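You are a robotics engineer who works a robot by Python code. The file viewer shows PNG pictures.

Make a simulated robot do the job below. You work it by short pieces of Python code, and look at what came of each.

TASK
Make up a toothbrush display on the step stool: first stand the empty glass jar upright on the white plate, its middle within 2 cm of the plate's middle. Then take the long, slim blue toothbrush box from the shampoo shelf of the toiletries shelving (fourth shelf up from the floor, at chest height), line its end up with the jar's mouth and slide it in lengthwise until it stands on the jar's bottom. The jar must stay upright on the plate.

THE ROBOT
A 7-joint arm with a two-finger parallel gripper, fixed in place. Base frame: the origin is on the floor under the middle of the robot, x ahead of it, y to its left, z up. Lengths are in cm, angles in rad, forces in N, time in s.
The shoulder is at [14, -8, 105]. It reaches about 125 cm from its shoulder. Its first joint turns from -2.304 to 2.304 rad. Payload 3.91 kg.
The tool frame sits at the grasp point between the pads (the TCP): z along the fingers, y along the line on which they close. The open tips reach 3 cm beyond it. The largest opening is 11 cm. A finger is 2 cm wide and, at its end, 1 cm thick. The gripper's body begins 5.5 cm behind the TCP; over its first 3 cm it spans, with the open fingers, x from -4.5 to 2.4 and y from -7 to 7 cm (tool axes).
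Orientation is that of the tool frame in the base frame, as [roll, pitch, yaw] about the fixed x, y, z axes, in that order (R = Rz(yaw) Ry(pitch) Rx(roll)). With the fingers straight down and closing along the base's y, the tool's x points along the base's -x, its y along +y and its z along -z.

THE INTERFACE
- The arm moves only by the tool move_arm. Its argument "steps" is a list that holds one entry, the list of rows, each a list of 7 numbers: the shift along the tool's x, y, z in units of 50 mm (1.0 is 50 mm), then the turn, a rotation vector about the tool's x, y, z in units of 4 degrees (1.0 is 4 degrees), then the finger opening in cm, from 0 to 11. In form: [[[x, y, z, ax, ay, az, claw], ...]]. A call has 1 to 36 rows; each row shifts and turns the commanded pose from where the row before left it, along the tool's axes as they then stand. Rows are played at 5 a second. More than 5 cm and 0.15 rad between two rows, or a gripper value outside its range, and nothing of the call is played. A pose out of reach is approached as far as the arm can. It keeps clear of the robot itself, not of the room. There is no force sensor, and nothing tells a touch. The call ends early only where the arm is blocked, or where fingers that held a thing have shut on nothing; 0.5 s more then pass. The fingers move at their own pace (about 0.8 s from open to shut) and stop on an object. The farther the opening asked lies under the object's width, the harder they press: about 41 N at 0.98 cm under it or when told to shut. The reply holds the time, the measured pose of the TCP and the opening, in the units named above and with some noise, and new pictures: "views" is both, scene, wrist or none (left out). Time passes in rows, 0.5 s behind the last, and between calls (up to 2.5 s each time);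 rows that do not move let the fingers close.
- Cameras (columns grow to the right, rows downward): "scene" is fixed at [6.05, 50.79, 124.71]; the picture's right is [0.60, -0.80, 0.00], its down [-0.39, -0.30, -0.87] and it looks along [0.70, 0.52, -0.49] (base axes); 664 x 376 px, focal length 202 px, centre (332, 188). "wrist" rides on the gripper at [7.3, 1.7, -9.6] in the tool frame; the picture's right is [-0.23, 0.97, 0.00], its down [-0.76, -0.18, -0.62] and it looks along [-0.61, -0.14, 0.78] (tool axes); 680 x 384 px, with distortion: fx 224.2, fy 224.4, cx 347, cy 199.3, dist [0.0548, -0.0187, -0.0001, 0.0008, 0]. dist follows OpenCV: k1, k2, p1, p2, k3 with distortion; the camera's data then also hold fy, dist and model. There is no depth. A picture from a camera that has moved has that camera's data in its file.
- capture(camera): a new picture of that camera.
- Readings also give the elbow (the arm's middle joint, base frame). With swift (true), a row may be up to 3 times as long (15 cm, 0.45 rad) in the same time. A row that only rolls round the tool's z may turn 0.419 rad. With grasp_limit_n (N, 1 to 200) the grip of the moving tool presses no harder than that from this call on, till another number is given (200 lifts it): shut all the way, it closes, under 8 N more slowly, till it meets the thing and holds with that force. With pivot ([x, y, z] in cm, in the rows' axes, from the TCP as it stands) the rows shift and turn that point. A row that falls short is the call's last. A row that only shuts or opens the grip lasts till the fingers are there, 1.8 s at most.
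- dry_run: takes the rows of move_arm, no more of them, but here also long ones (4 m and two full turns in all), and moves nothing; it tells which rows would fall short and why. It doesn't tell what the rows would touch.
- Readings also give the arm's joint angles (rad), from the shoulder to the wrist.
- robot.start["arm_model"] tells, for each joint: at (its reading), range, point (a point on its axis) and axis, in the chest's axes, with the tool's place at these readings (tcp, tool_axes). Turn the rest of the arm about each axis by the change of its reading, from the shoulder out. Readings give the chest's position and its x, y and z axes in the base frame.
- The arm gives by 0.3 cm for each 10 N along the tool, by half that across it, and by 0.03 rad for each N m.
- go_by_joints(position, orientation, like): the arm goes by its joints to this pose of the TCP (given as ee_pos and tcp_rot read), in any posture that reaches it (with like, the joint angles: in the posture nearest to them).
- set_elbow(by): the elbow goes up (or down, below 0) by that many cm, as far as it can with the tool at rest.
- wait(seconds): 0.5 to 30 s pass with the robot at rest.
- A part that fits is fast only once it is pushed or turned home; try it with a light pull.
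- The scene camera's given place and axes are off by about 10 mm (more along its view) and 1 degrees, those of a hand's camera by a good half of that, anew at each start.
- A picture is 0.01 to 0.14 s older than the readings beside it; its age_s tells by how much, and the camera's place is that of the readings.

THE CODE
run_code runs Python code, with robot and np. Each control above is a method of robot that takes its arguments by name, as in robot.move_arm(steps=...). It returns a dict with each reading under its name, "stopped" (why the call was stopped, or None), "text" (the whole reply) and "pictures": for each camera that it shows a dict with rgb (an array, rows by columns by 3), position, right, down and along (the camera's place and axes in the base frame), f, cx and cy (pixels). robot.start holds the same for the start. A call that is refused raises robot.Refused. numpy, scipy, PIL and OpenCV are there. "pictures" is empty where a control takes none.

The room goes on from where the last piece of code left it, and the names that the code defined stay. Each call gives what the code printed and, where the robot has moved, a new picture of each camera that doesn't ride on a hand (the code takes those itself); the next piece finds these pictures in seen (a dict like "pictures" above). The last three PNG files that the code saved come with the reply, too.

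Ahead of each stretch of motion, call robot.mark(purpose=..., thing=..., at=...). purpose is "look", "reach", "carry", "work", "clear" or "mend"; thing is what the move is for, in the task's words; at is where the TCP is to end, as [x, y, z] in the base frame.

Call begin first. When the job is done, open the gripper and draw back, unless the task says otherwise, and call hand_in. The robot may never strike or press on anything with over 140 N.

Request:
begin()

```text
The code runs in /workdir/runs/start0.
t: 0.0
ee_pos: [-10.74, 50.65, 148.58]
tcp_rot: [-3.141, 0.001, -3.141]
gripper_width: 11.0
joint angles: [-1.714, 0.206, 0.328, 1.222, -0.066, 1.724, 2.026]
elbow: [10.52, 6.89, 157.11]
chest position: [14.05, 0.01, 104.97]
chest axes: [[1.0, 0.0, 0.0], [0.0, 1.0, 0.0], [0.0, 0.0, 1.0]]
at 0 s; pictures: scene
```

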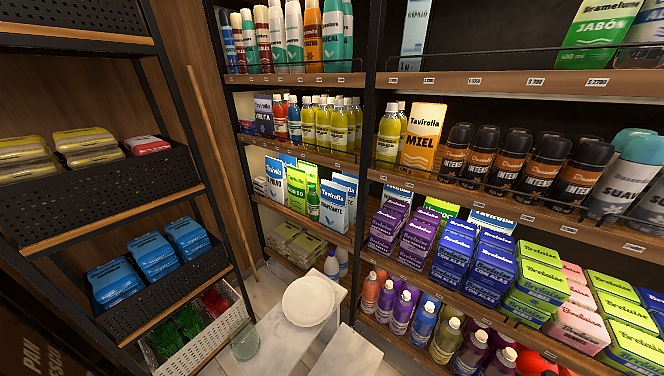

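```python
from PIL import Image
import cv2
print(robot.start['text'])
print(robot.start.keys())
print(robot.start['arm_model'])
s=robot.capture(camera='scene'); w=robot.capture(camera='wrist')
print(s['text']); print(w['text'])
S0=s['pictures']['scene']; W0=w['pictures']['wrist']
for p in (S0,W0):
    print({k:v for k,v in p.items() if k!='rgb'})
Image.fromarray(S0['rgb']).resize((1992,1128),Image.LANCZOS).save('s0.png')
Image.fromarray(W0['rgb']).resize((2040,1152),Image.LANCZOS).save('w0.png')
```

```text
t: 0.0
ee_pos: [-10.74, 50.65, 148.58]
tcp_rot: [-3.141, 0.001, -3.141]
gripper_width: 11.0
joint angles: [-1.714, 0.206, 0.328, 1.222, -0.066, 1.724, 2.026]
elbow: [10.52, 6.89, 157.11]
chest position: [14.05, 0.01, 104.97]
chest axes: [[1.0, 0.0, 0.0], [0.0, 1.0, 0.0], [0.0, 0.0, 1.0]]
dict_keys(['stopped', 'text', 't', 'ee_pos', 'tcp_rot', 'gripper_width', 'joint angles', 'elbow', 'chest position', 'chest axes', 'pictures', 'arm_model'])
{'at': [-1.71461, 0.20595, 0.32847, 1.22103, -0.06667, 1.72421, 2.02615], 'range': [[-2.25147, 2.25147], [-1.46608, 2.05949], [-2.56563, 2.56563], [0.03491, 2.56563], [-2.86234, 2.86234], [-2.00713, 2.00713], [-3.00197, 3.00197]], 'point': [[0.0, -8.0, -16.98], [0.0, -8.0, 0.02], [-0.48, -4.72, 15.9], [-3.6, 6.82, 52.09], [-9.97, 20.52, 58.94], [-24.73, 50.64, 64.15], [-24.73, 50.65, 57.15]], 'axis': [[0.0, 0.0, -1.0], [-0.9897, -0.1432, 0.0], [-0.0293, 0.2024, 0.9789], [-0.8916, -0.448, 0.066], [-0.4346, 0.8874, 0.1536], [-0.8981, -0.4398, 0.0001], [-0.0004, 0.0007, -1.0]], 'slides': [False, False, False, False, False, False, False], 'tcp': [-24.73, 50.66, 43.65], 'tool_axes': [[-1.0, 0.0, 0.0004], [0.0, 1.0, 0.0007], [-0.0004, 0.0007, -1.0]]}
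taken
taken
{'position': array([  6.05,  50.79, 124.71]), 'right': array([ 0.5992, -0.8006,  0.    ]), 'down': array([-0.3943, -0.2951, -0.8703]), 'along': array([ 0.6968,  0.5215, -0.4925]), 'f': 201.6, 'cx': 332.0, 'cy': 188.0, 'age_s': 0.045}
{'position': array([-18.07,  52.37, 158.26]), 'right': array([0.2268, 0.9739, 0.    ]), 'down': array([ 0.7617, -0.1774,  0.6233]), 'along': array([ 0.607 , -0.1414, -0.782 ]), 'f': 224.2, 'cx': 347.0, 'cy': 199.3, 'fy': 224.4, 'dist': array([ 0.0548, -0.0187, -0.0001,  0.0008,  0.    ]), 'model': 'radial', 'age_s': 0.041}
at 0 s; pictures: s0.png
```

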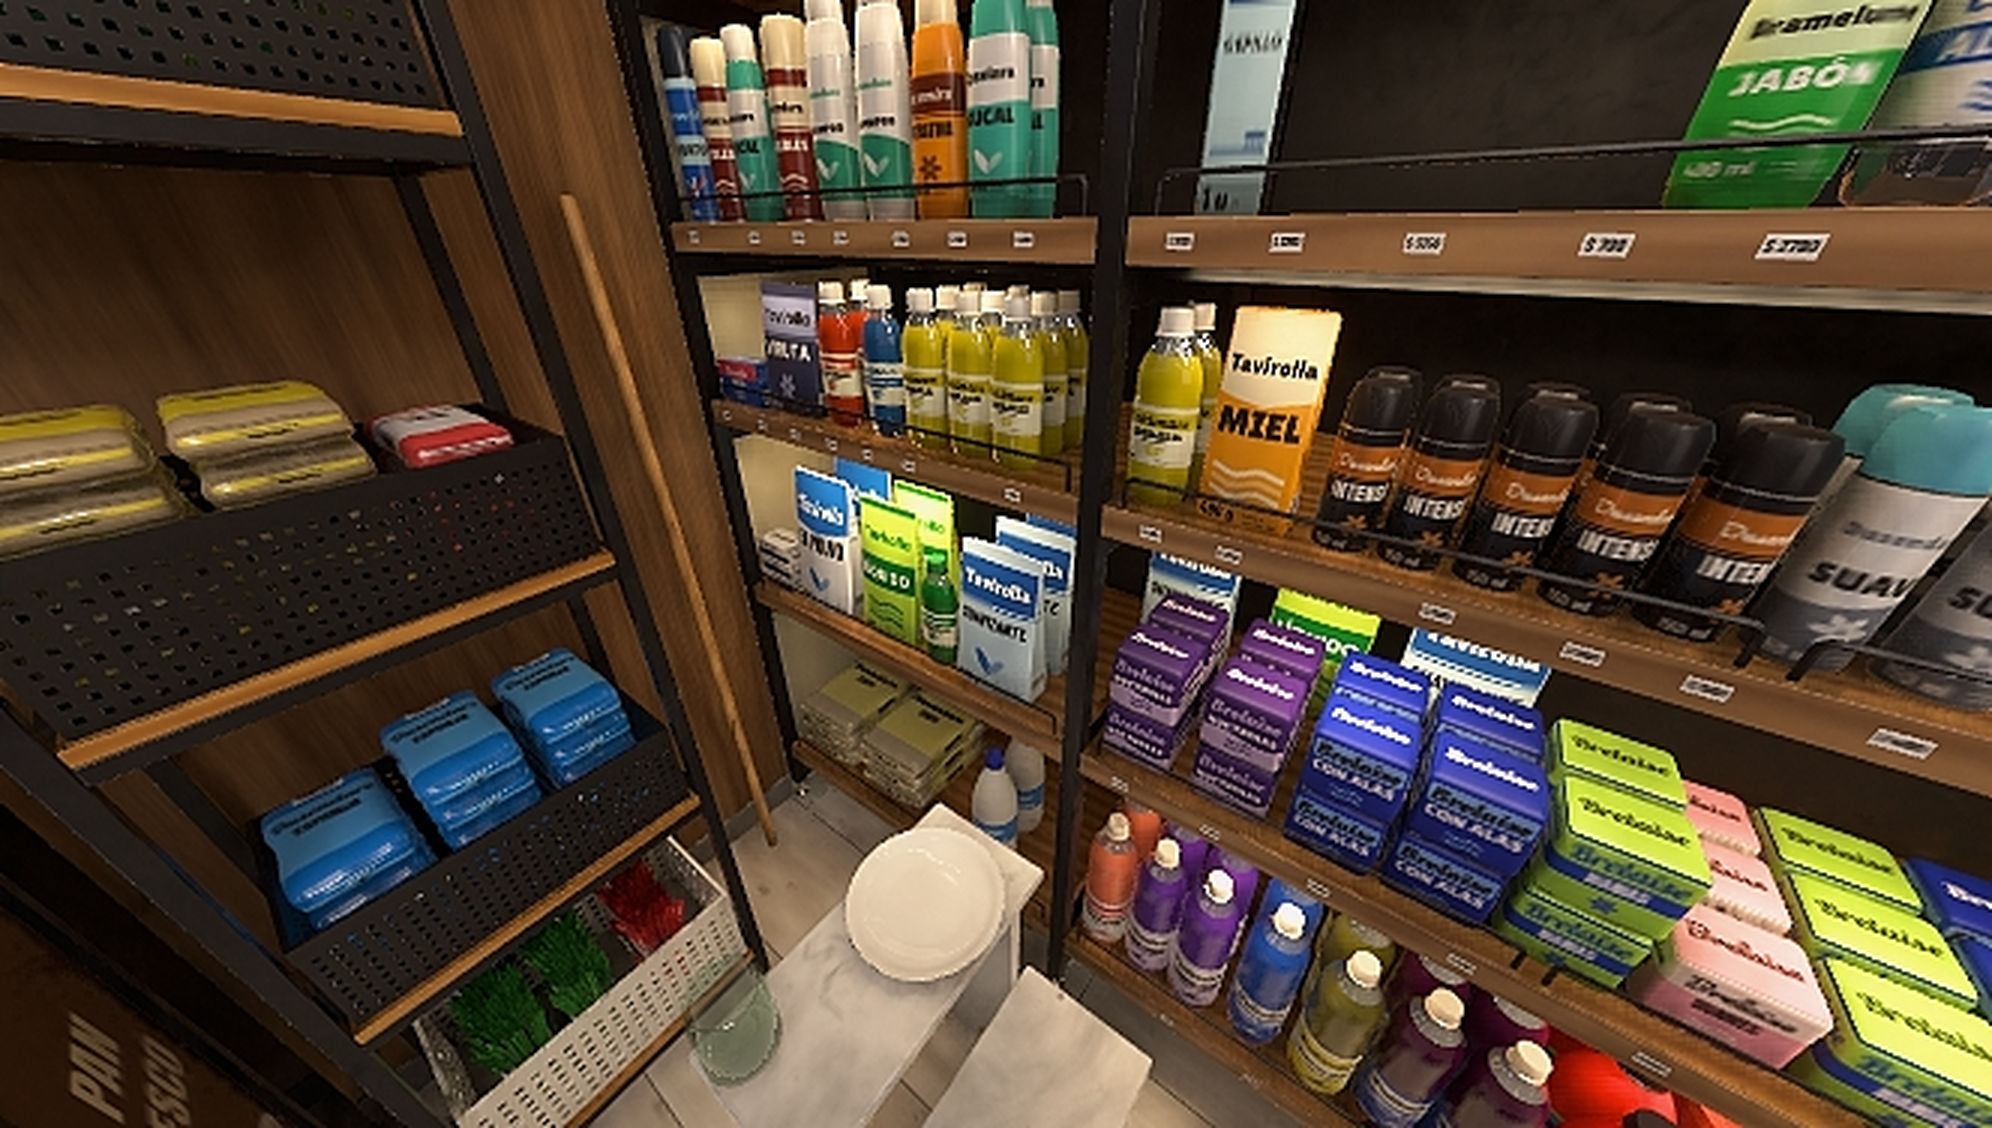

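View /workdir/runs/start0/w0.png

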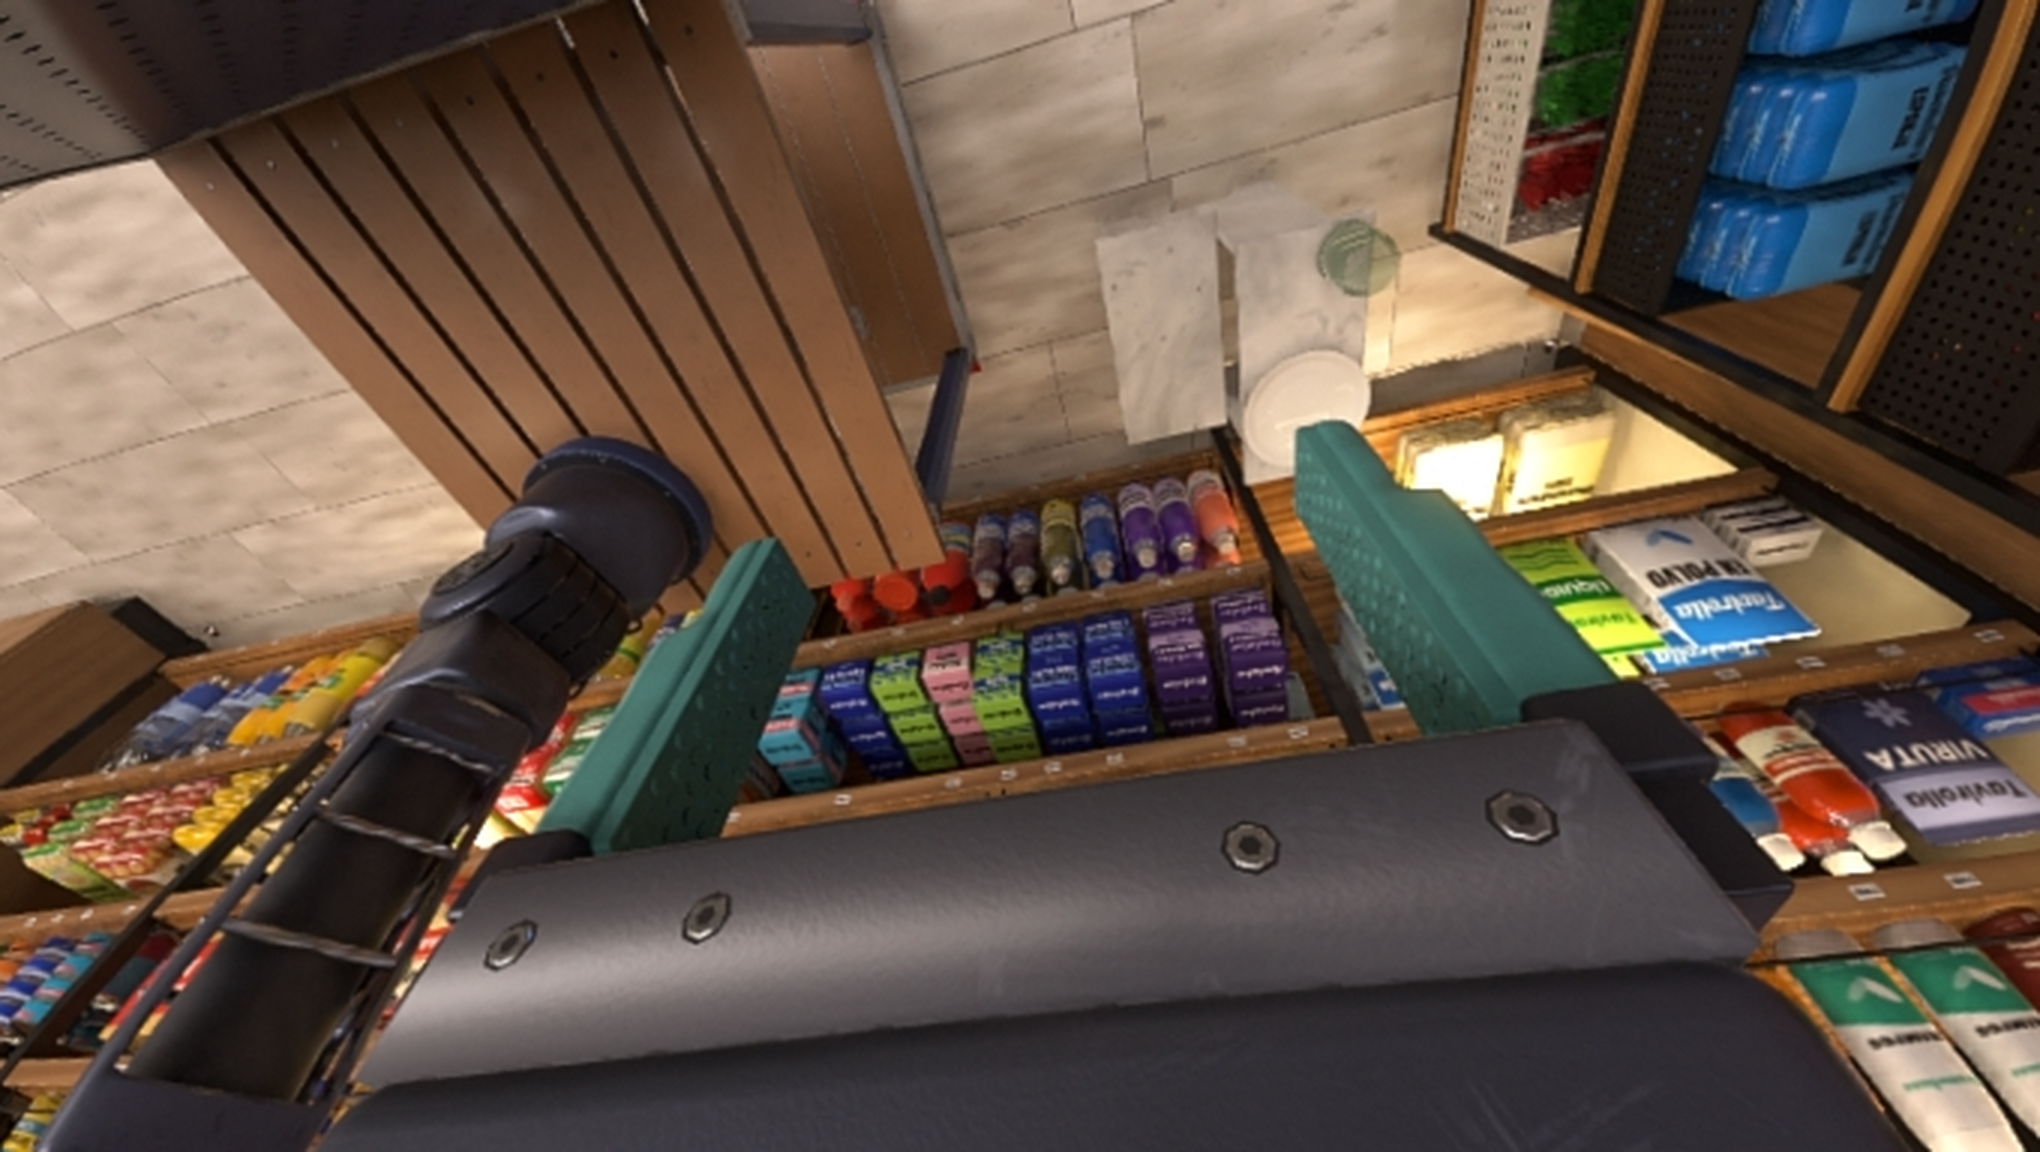

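```python
from scipy.spatial.transform import Rotation as Rot
from PIL import ImageDraw
def ray(p,u,v):
    if 'dist' in p:
        K=np.array([[p['f'],0,p['cx']],[0,p['fy'],p['cy']],[0,0,1]])
        x,y=cv2.undistortPointsIter(np.array([[[u,v]]],float),K,np.array(p['dist']),None,None,(3,100,1e-9))[0,0]
    else:
        x=(u-p['cx'])/p['f'];y=(v-p['cy'])/p['f']
    d=p['along']+x*p['right']+y*p['down']
    return np.array(p['position']),d/np.linalg.norm(d)
def proj(p,P):
    P=np.atleast_2d(np.array(P,float))-p['position']
    x=P@p['right'];y=P@p['down'];z=P@p['along']
    x=x/z;y=y/z
    if 'dist' in p:
        k1,k2,p1,p2,k3=p['dist'];r2=x*x+y*y
        c=1+k1*r2+k2*r2*r2
        x,y=x*c+2*p1*x*y+p2*(r2+2*x*x),y*c+p1*(r2+2*y*y)+2*p2*x*y
        return np.c_[p['f']*x+p['cx'],p['fy']*y+p['cy']]
    return np.c_[p['f']*x+p['cx'],p['f']*y+p['cy']]
def tri(*obs):
    A=np.zeros((3,3));b=np.zeros(3);rs=[ray(*o) for o in obs]
    for o,d in rs:
        M=np.eye(3)-np.outer(d,d);A+=M;b+=M@o
    P=np.linalg.solve(A,b)
    return P.round(2),[round(float(np.linalg.norm(np.cross(P-o,d))),2) for o,d in rs]
def onplane(p,u,v,val,ax=2):
    o,d=ray(p,u,v);return (o+d*(val-o[ax])/d[ax]).round(2)
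def crop(p,box,sc,name,pts=None,lines=None,grid=10,gamma=1.0,img=None):
    # pixel coords: centre of pixel i is i (+0.5 offset in drawing)
    x0,y0,x1,y1=box
    a=p['rgb'] if img is None else img
    if gamma!=1: a=(255*(a/255.)**gamma).astype(np.uint8)
    im=Image.fromarray(a).crop(box).resize(((x1-x0)*sc,(y1-y0)*sc),Image.BICUBIC)
    d=ImageDraw.Draw(im)
    T=lambda u,v:((u-x0+.5)*sc,(v-y0+.5)*sc)
    if grid:
        for u in range((x0//grid+1)*grid,x1,grid):
            X=T(u,0)[0];d.line([X,0,X,8],fill='yellow');d.text((X+2,8),str(u),fill='yellow')
            for v in range((y0//grid+1)*grid,y1,grid):
                X,Y=T(u,v);d.ellipse([X-1,Y-1,X+1,Y+1],fill='red')
        for v in range((y0//grid+1)*grid,y1,grid):
            Y=T(0,v)[1];d.line([0,Y,8,Y],fill='yellow');d.text((10,Y-5),str(v),fill='yellow')
    if pts is not None:
        for u,v in proj(p,pts):
            X,Y=T(u,v);d.ellipse([X-1.5,Y-1.5,X+1.5,Y+1.5],fill='blue')
    if lines is not None:
        for L in lines:
            q=[T(u,v) for u,v in proj(p,L)];d.line(q,fill='magenta')
    im.save(name)
def avg(cam,n=8):
    ps=[robot.capture(camera=cam)['pictures'][cam] for i in range(n)]
    q=dict(ps[0]);q['rgb']=np.mean([p['rgb'] for p in ps],0).round().astype(np.uint8)
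    for k in ('position','right','down','along'): q[k]=np.mean([p[k] for p in ps],0)
    return q
S0=avg('scene');W0=avg('wrist')
crop(S0,(200,250,400,376),8,'a.png')
crop(W0,(350,45,480,175),9,'b.png')
crop(S0,(360,0,480,100),10,'c.png',gamma=.7)
```

```text
at 0 s; pictures: a.png, b.png, c.png
```

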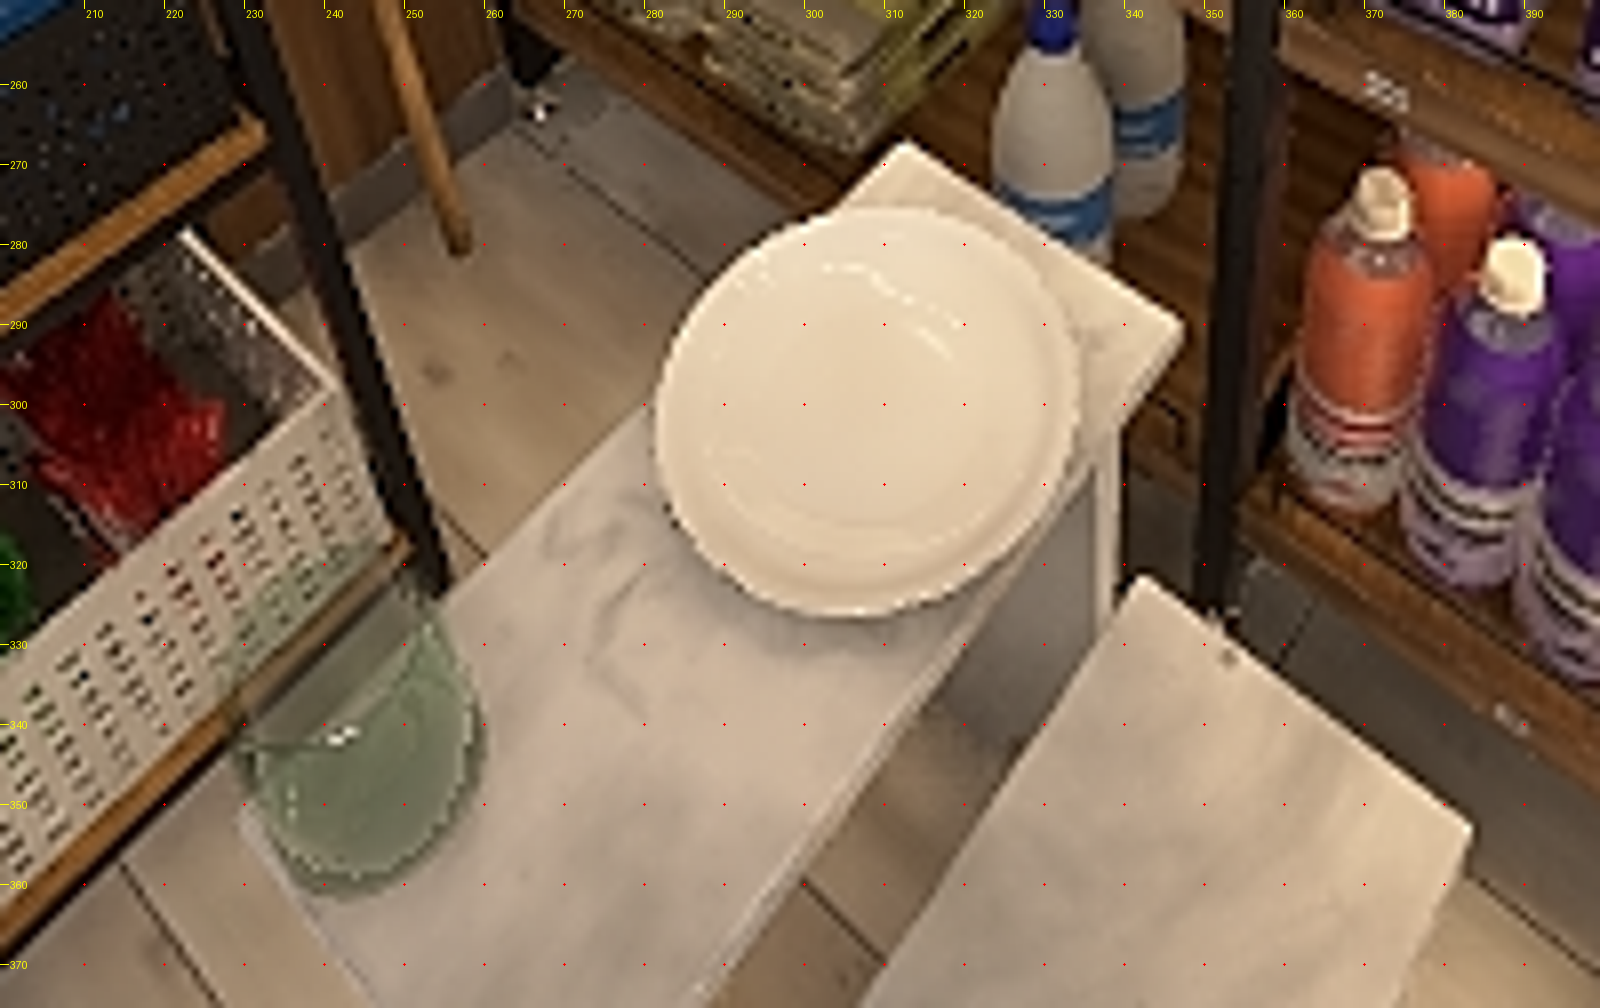

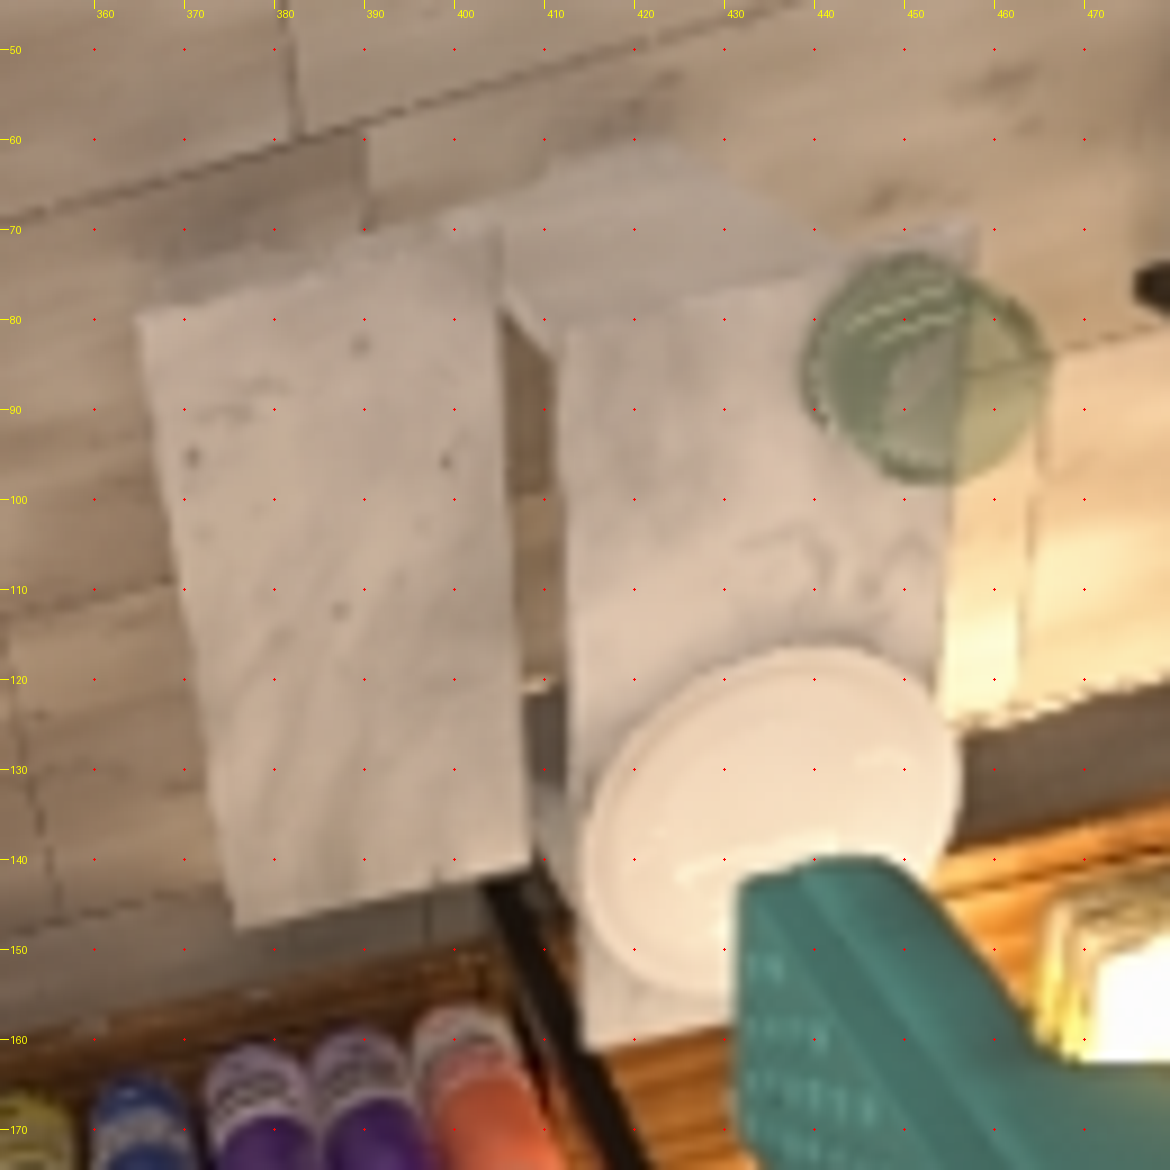

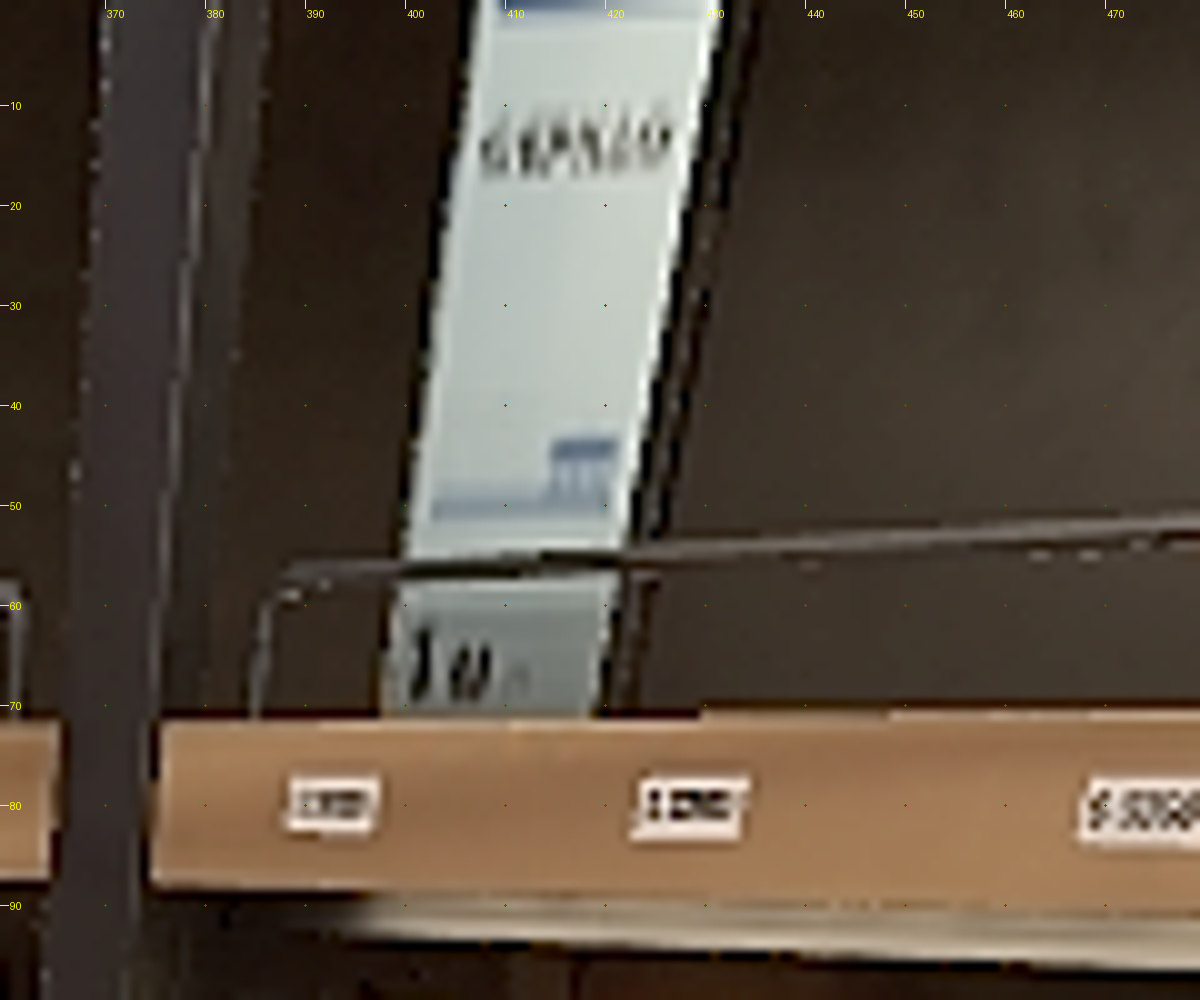

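```python
print('top +x-y',tri((S0,347.3,290),(W0,414.3,161.5)))
print('top -x+y',tri((S0,229,352),(W0,458,69)))
print('low +x+y',tri((S0,342,321.3),(W0,408.5,140.5)))
print('low +x-y',tri((S0,383.6,353),(W0,376,147.5)))
print('plate',tri((S0,308,300.5),(W0,435,135.8)))
print('jar base',tri((S0,246,346.5),(W0,449,83.5)))
print('jar top',tri((S0,239,329.5),(W0,454.5,86)))
print('shelf foot',tri((S0,351.5,326),(W0,405,142)))
print('rack foot',onplane(W0,476,76,0))
print('corner foot',tri((S0,267,263.5),(W0,1550/3,345/3)))
for z in (38,40,42,44,46):
    print(z,[onplane(S0,*q,z) for q in [(313,267.3),(347.3,290),(229,352)]],[onplane(W0,*q,z) for q in [(414.3,161.5),(458,69),(411.5,80.5)]])
crop(W0,(230,130,500,300),6,'a.png')
crop(S0,(340,140,664,376),5,'b.png',grid=20)
crop(W0,(460,0,680,330),4,'c.png',grid=20)
```

```text
top +x-y (array([43.7 , 72.51, 59.08]), [0.47, 0.47])
top -x+y (array([10.15, 94.61, 47.65]), [0.57, 0.57])
low +x+y (array([47.27, 76.11, 28.63]), [0.74, 0.74])
low +x-y (array([52.28, 56.78, 18.04]), [0.77, 0.77])
plate (array([36.15, 84.49, 51.34]), [0.32, 0.32])
jar base (array([14.01, 90.16, 50.58]), [0.44, 0.44])
jar top (array([13.29, 89.34, 60.74]), [1.38, 1.38])
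shelf foot (array([60.89, 78.12,  1.33]), [0.16, 0.16])
rack foot [ 28.26 123.11   0.  ]
corner foot (array([ 60.26, 153.05,  -0.61]), [0.28, 0.28])
38 [array([ 56.45, 100.74,  38.  ]), array([56.5 , 79.74, 38.  ]), array([ 11.1 , 100.66,  38.  ])] [array([56.17, 76.6 , 38.  ]), array([12.15, 97.81, 38.  ]), array([11.8 , 76.94, 38.  ])]
40 [array([55.29, 99.58, 40.  ]), array([55.34, 79.07, 40.  ]), array([10.98, 99.51, 40.  ])] [array([54.94, 76.2 , 40.  ]), array([11.64, 97.05, 40.  ]), array([11.3 , 76.53, 40.  ])]
42 [array([54.12, 98.43, 42.  ]), array([54.18, 78.4 , 42.  ]), array([10.87, 98.36, 42.  ])] [array([53.7, 75.8, 42. ]), array([11.14, 96.3 , 42.  ]), array([10.8 , 76.12, 42.  ])]
44 [array([52.96, 97.28, 44.  ]), array([53.01, 77.74, 44.  ]), array([10.75, 97.21, 44.  ])] [array([52.47, 75.4 , 44.  ]), array([10.64, 95.54, 44.  ]), array([10.31, 75.71, 44.  ])]
46 [array([51.8 , 96.13, 46.  ]), array([51.85, 77.07, 46.  ]), array([10.63, 96.06, 46.  ])] [array([51.23, 74.99, 46.  ]), array([10.14, 94.79, 46.  ]), array([ 9.81, 75.3 , 46.  ])]
at 0 s; pictures: a.png, b.png, c.png
```

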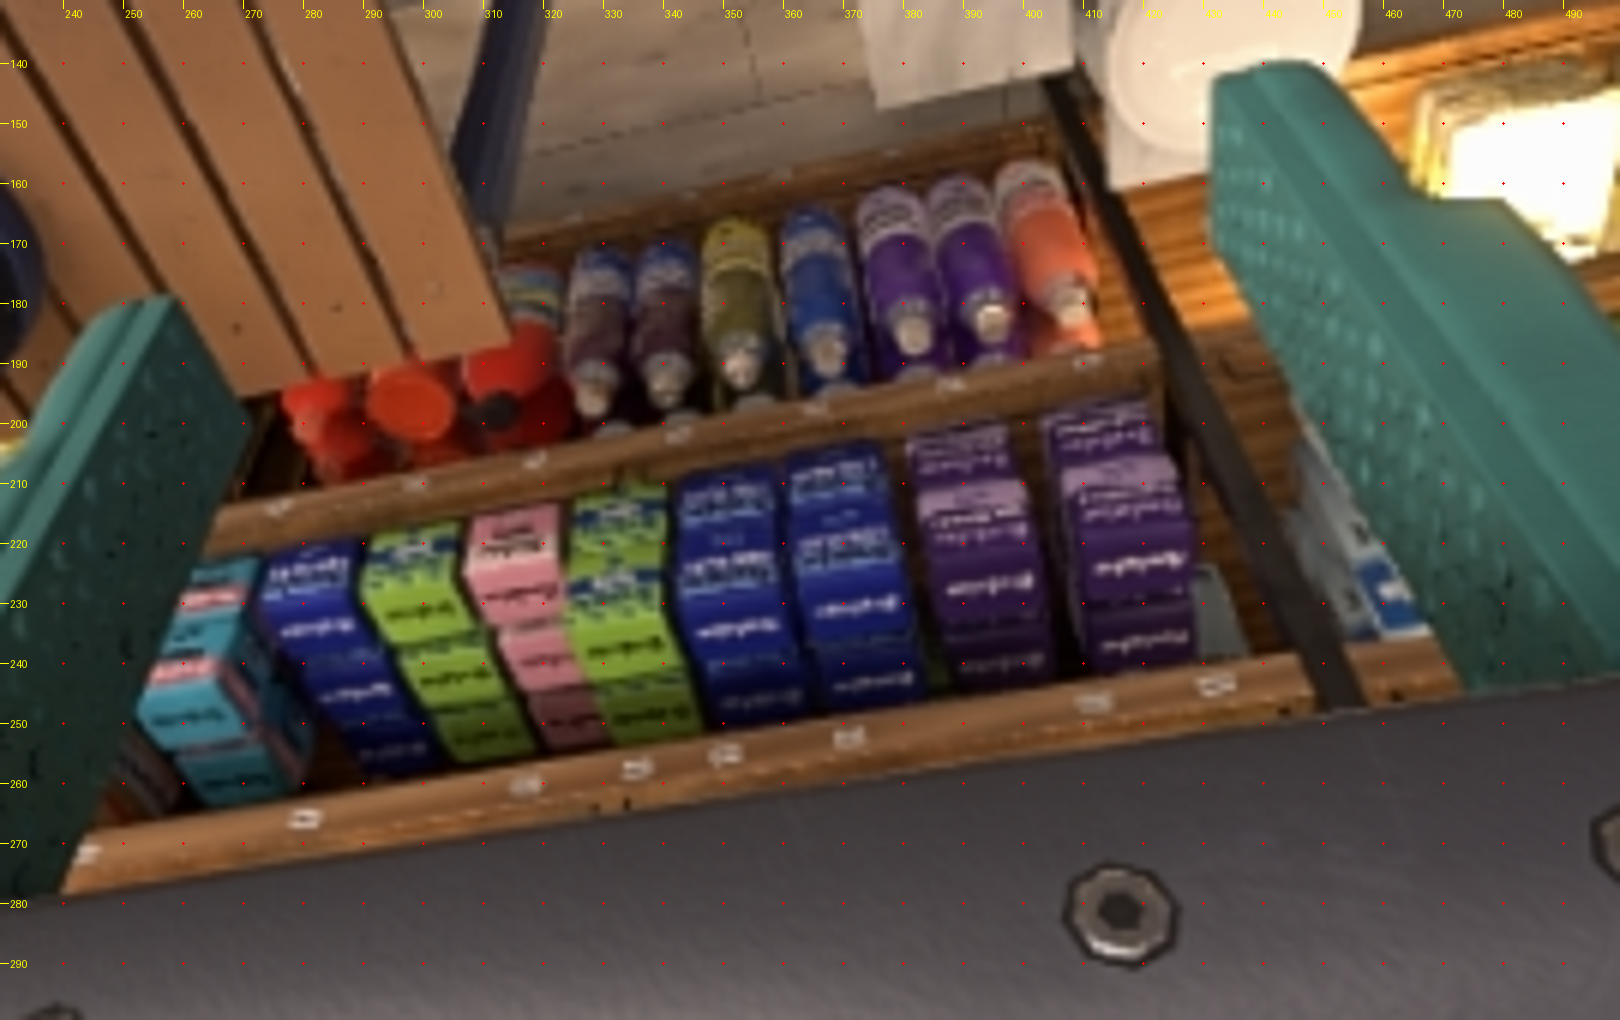

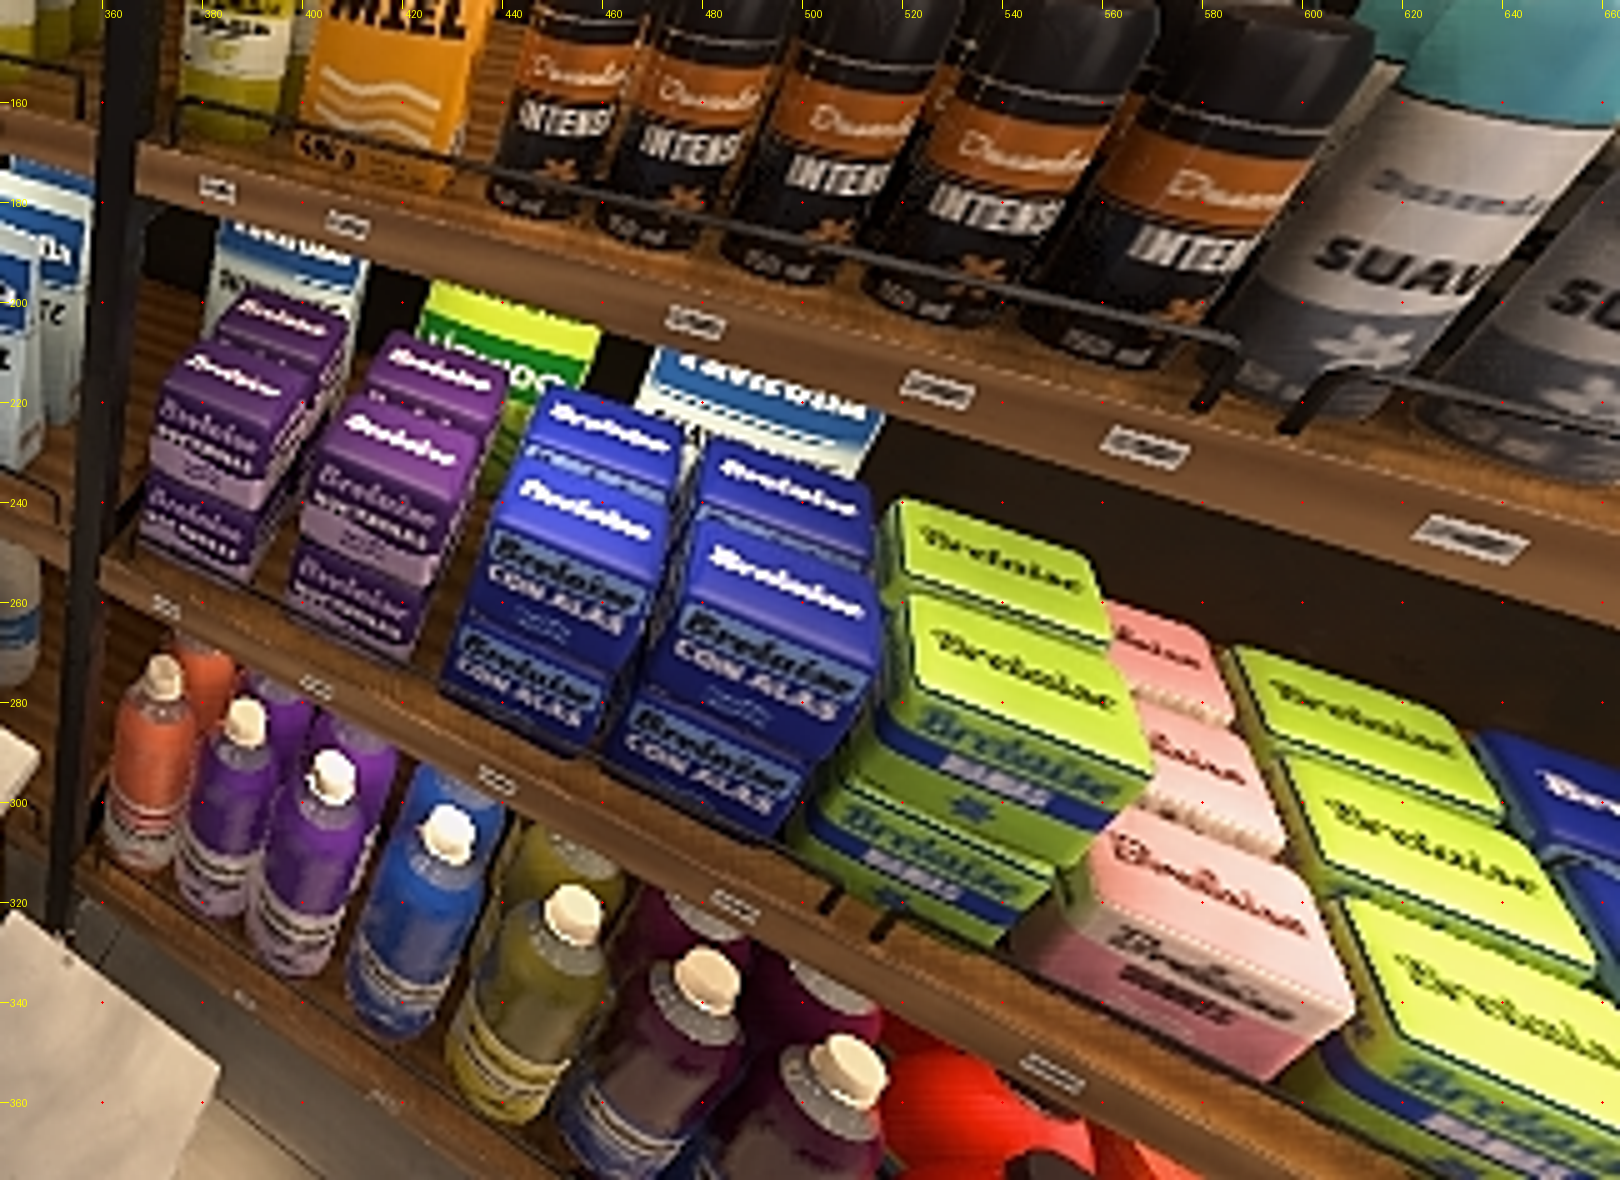

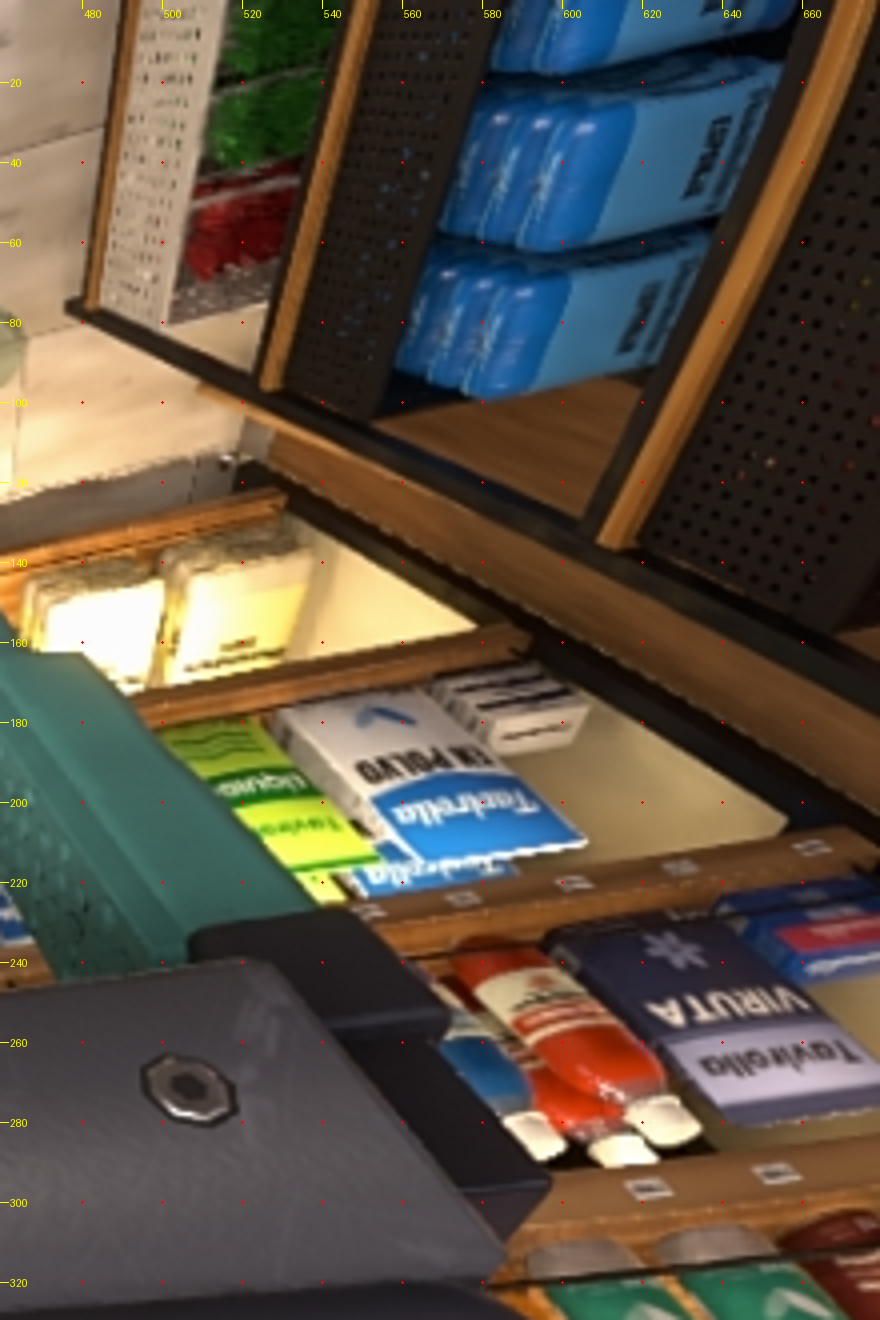

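```python
from scipy.optimize import least_squares
AM=robot.start['arm_model'];CH=np.array([14.0,0,105.0])
def fk(q,allp=False):
    R=np.eye(3);t=np.zeros(3);pts=[]
    for i in range(7):
        p=np.array(AM['point'][i]);a=np.array(AM['axis'][i]);a/=np.linalg.norm(a)
        pts.append(R@p+t+CH)
        Ri=Rot.from_rotvec(a*(q[i]-AM['at'][i])).as_matrix()
        t=t+R@(p-Ri@p);R=R@Ri
    P=R@np.array(AM['tcp'])+t+CH
    Rt=R@np.array(AM['tool_axes']).T
    return (P,Rt,np.array(pts)) if allp else (P,Rt)
lo=np.array(AM['range'])[:,0];hi=np.array(AM['range'])[:,1]
def ik(P,R,q0,w=0.05):
    def f(q):
        p,r=fk(q);return np.r_[p-P,30*Rot.from_matrix(r@R.T).as_rotvec(),w*(q-q0)]
    s=least_squares(f,np.clip(q0,lo+1e-3,hi-1e-3),bounds=(lo,hi));return s.x,np.linalg.norm(s.fun[:6])
def ori(az,tilt,camtop):
    # fingers point to azimuth az (deg), tilt deg from straight down; camera on the upper/outer side if camtop
    a=np.radians(az);t=np.radians(tilt);h=np.array([np.cos(a),np.sin(a),0]);up=np.array([0,0,1.])
    z=h*np.sin(t)-up*np.cos(t);x=h*np.cos(t)+up*np.sin(t)
    if not camtop:x=-x
    return np.c_[x,np.cross(z,x),z]
for a,b in zip([(383,177.5),(409,184.5),(478.5,204),(527,217.5),(568.5,229),(633.5,247.5),(372.8,260.8),(402.6,276.8),(438.8,295.5),(486.4,320.6),(550,354)],[(432,243.7),(411.7,246.6),(371,252.3),(350.3,255.3),(335.7,257.5),(317,260.3),(410.3,189.5),(387.7,193.6),(365.5,197.6),(342.7,201.8),(318.5,206.2)]):
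    print(tri((S0,*a),(W0,*b)))
print('rack', tri((S0,231.5,265),(W0,527,97)),tri((S0,203,187),(W0,614,136)))
print('table',[ (onplane(W0,208,173,z),onplane(W0,314,187,z),onplane(W0,243,0,z)) for z in (74,78,82)])
print('box',[onplane(S0,*q,65,0) for q in [(397.5,71),(419,71),(407,0),(431.5,0)]], onplane(S0,400,71,60,0),onplane(S0,400,56.5,61,0))
q0=np.array(robot.start['joint angles'])
for name,P,R in [('jar',[14.5,91,53],ori(90,25,False)),('jar',[14.5,91,53],ori(90,35,False)),('plate',[39,87,54],ori(76,30,False))]:
    q,e=ik(np.array(P),R,np.array([-1.5,1.5,0,.6,0,.8,0]));print(name,q.round(2),round(e,2),fk(q,True)[2][[3,5]].round(0))
for name,P,R in [('preshelf',[45,64,135],ori(15,70,True)),('shelf',[66,69,139],ori(15,70,True)),('ab',[39,87,90],ori(40,70,True)),('in',[39,87,64],ori(40,70,True))]:
    q,e=ik(np.array(P),R,q);print(name,q.round(2),round(e,2),fk(q,True)[2][[3,5]].round(0))
```

```text
(array([56.82, 69.75, 99.01]), [0.61, 0.61])
(array([56.6 , 62.06, 99.25]), [0.75, 0.75])
(array([59.11, 45.79, 97.7 ]), [0.97, 0.97])
(array([61.25, 36.38, 96.4 ]), [0.98, 0.98])
(array([62.49, 29.35, 95.67]), [0.98, 0.98])
(array([63.75, 19.96, 94.86]), [0.95, 0.95])
(array([49.72, 67.2 , 72.4 ]), [0.11, 0.11])
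(array([42.08, 56.2 , 81.8 ]), [0.1, 0.1])
(array([33.12, 48.1 , 92.9 ]), [0.73, 0.73])
(array([69.78, 29.76, 47.94]), [0.86, 0.86])
(array([70.33, 13.16, 47.37]), [0.79, 0.79])
rack (array([ 28.07, 123.54,  50.11]), [0.39, 0.39]) (array([ 29.15, 125.7 ,  89.6 ]), [0.36, 0.36])
table [(array([ 19.53, -18.17,  74.  ]), array([36.85, 23.99, 74.  ]), array([-27.59,  25.08,  74.  ])), (array([ 17.75, -14.82,  78.  ]), array([34.24, 25.34, 78.  ]), array([-27.14,  26.38,  78.  ])), (array([ 15.96, -11.47,  82.  ]), array([31.64, 26.68, 82.  ]), array([-26.69,  27.67,  82.  ]))]
box [array([ 65.  ,  73.56, 125.37]), array([ 65.  ,  68.08, 125.34]), array([ 65.  ,  73.63, 139.32]), array([ 65.  ,  68.19, 138.54])] [ 60.    71.01 125.31] [ 61.    71.89 128.28]
jar [-1.56  1.46  0.01  0.96 -0.01  0.28 -0.  ] 0.0 [[ 14.  46. 106.]
 [ 14.  82.  72.]]
jar [-1.56  1.44  0.01  1.07 -0.01  0.02 -0.  ] 0.0 [[ 14.  46. 107.]
 [ 14.  79.  70.]]
plate [-1.31  1.42  0.01  1.07  0.    0.13 -0.02] 0.0 [[ 28.  44. 109.]
 [ 37.  77.  72.]]
preshelf [-1.61  0.3  -0.28  1.64 -1.29  0.98 -1.36] 0.0 [[ 14.  12. 155.]
 [ 26.  59. 142.]]
shelf [-1.29  0.5  -0.25  1.26 -1.13  0.78 -1.67] 0.0 [[ 23.  20. 150.]
 [ 47.  64. 146.]]
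ab [-1.49  0.97 -0.06  1.46 -1.98  0.75 -0.67] 0.0 [[ 18.  39. 132.]
 [ 24.  75.  97.]]
in [-1.49  1.37 -0.06  1.24 -2.11  0.83 -0.45] 0.0 [[ 19.  46. 112.]
 [ 24.  75.  71.]]
at 0 s; pictures: none, as the robot has not moved
```

```python
from scipy.spatial.transform import Slerp
from scipy.interpolate import CubicSpline
ST={'r':robot.start}
def pose(r=None):
    r=r or ST['r'];return np.array(r['ee_pos'],float),Rot.from_euler('xyz',r['tcp_rot']).as_matrix()
def rows_from(poses,P,R):
    rows=[]
    for p,r,g in poses:
        rows.append([*map(float,R.T@(p-P)/5),*map(float,np.degrees(Rot.from_matrix(R.T@r).as_rotvec())/4),float(g)]);P,R=p,r
    return rows
def plan(wps,g,vmax=4.5,wmax=0.13,start=None,blend=4.0,ramp=3):
    P,R=start or pose()
    Ps=[P]+[np.array(w[0],float) for w in wps];Rs=[R]+[w[1] for w in wps]
    L=[max(np.linalg.norm(Ps[i+1]-Ps[i])/vmax,Rot.from_matrix(Rs[i].T@Rs[i+1]).magnitude()/wmax,1e-3) for i in range(len(wps))]
    T=np.r_[0,np.cumsum(L)];sl=Slerp(T,Rot.from_matrix(Rs));Ps=np.array(Ps)
    n=1
    while True:
        v=np.minimum(1,np.minimum(np.arange(1,n+1),np.arange(n,0,-1))/ramp)
        if v.sum()>=T[-1]:break
        n+=1
    s=np.cumsum(v)/v.sum()*T[-1];out=[]
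    for t in s:
        t=min(t,T[-1]);h=min(blend/vmax,t,T[-1]-t);ts=np.clip(np.linspace(t-h,t+h,9),0,T[-1])
        out.append((np.array([np.interp(ts,T,Ps[:,k]).mean() for k in range(3)]),sl(ts).mean().as_matrix(),g))
    return rows_from(out,P,R),out
def run(rows,**kw):
    r=robot.move_arm(steps=[rows],**kw);ST['r']=r;print(r['text']);return r
rows,out=plan([([8,76,100],ori(90,15,False))],11)
print(len(rows));d=robot.dry_run(steps=[rows]);print(d['text'])
```

```text
15
every row is in reach
at 0 s; pictures: scene
```

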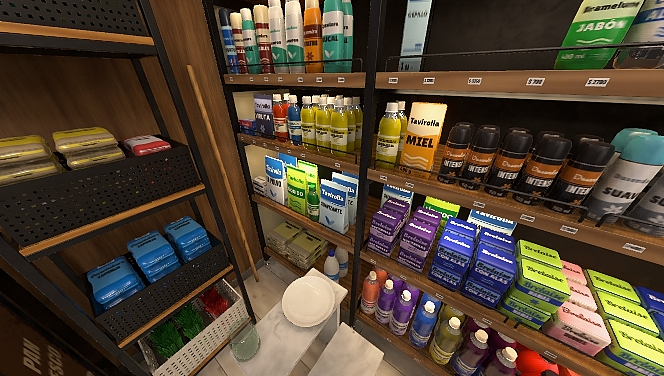

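```python
robot.mark(purpose='reach',thing='empty glass jar',at=[14.5,91,54])
r=run(rows);W1=avg('wrist');S1=avg('scene');W1['tcp']=pose()
crop(W1,(0,0,680,384),3,'a.png',grid=20)
```

```text
t: 3.6
ee_pos: [7.91, 75.88, 100.03]
tcp_rot: [3.141, 0.258, -1.571]
gripper_width: 11.0
joint angles: [-1.346, 0.686, 0.447, 1.557, -0.457, 0.733, 0.403]
elbow: [20.72, 29.04, 144.31]
joints allow a turn about the tool's z of: [3.491, -3.84]
chest position: [14.05, 0.02, 104.97]
chest axes: [[1.0, 0.0, 0.0], [0.0, 1.0, 0.0], [0.0, 0.0, 1.0]]
at 4 s; pictures: scene
```

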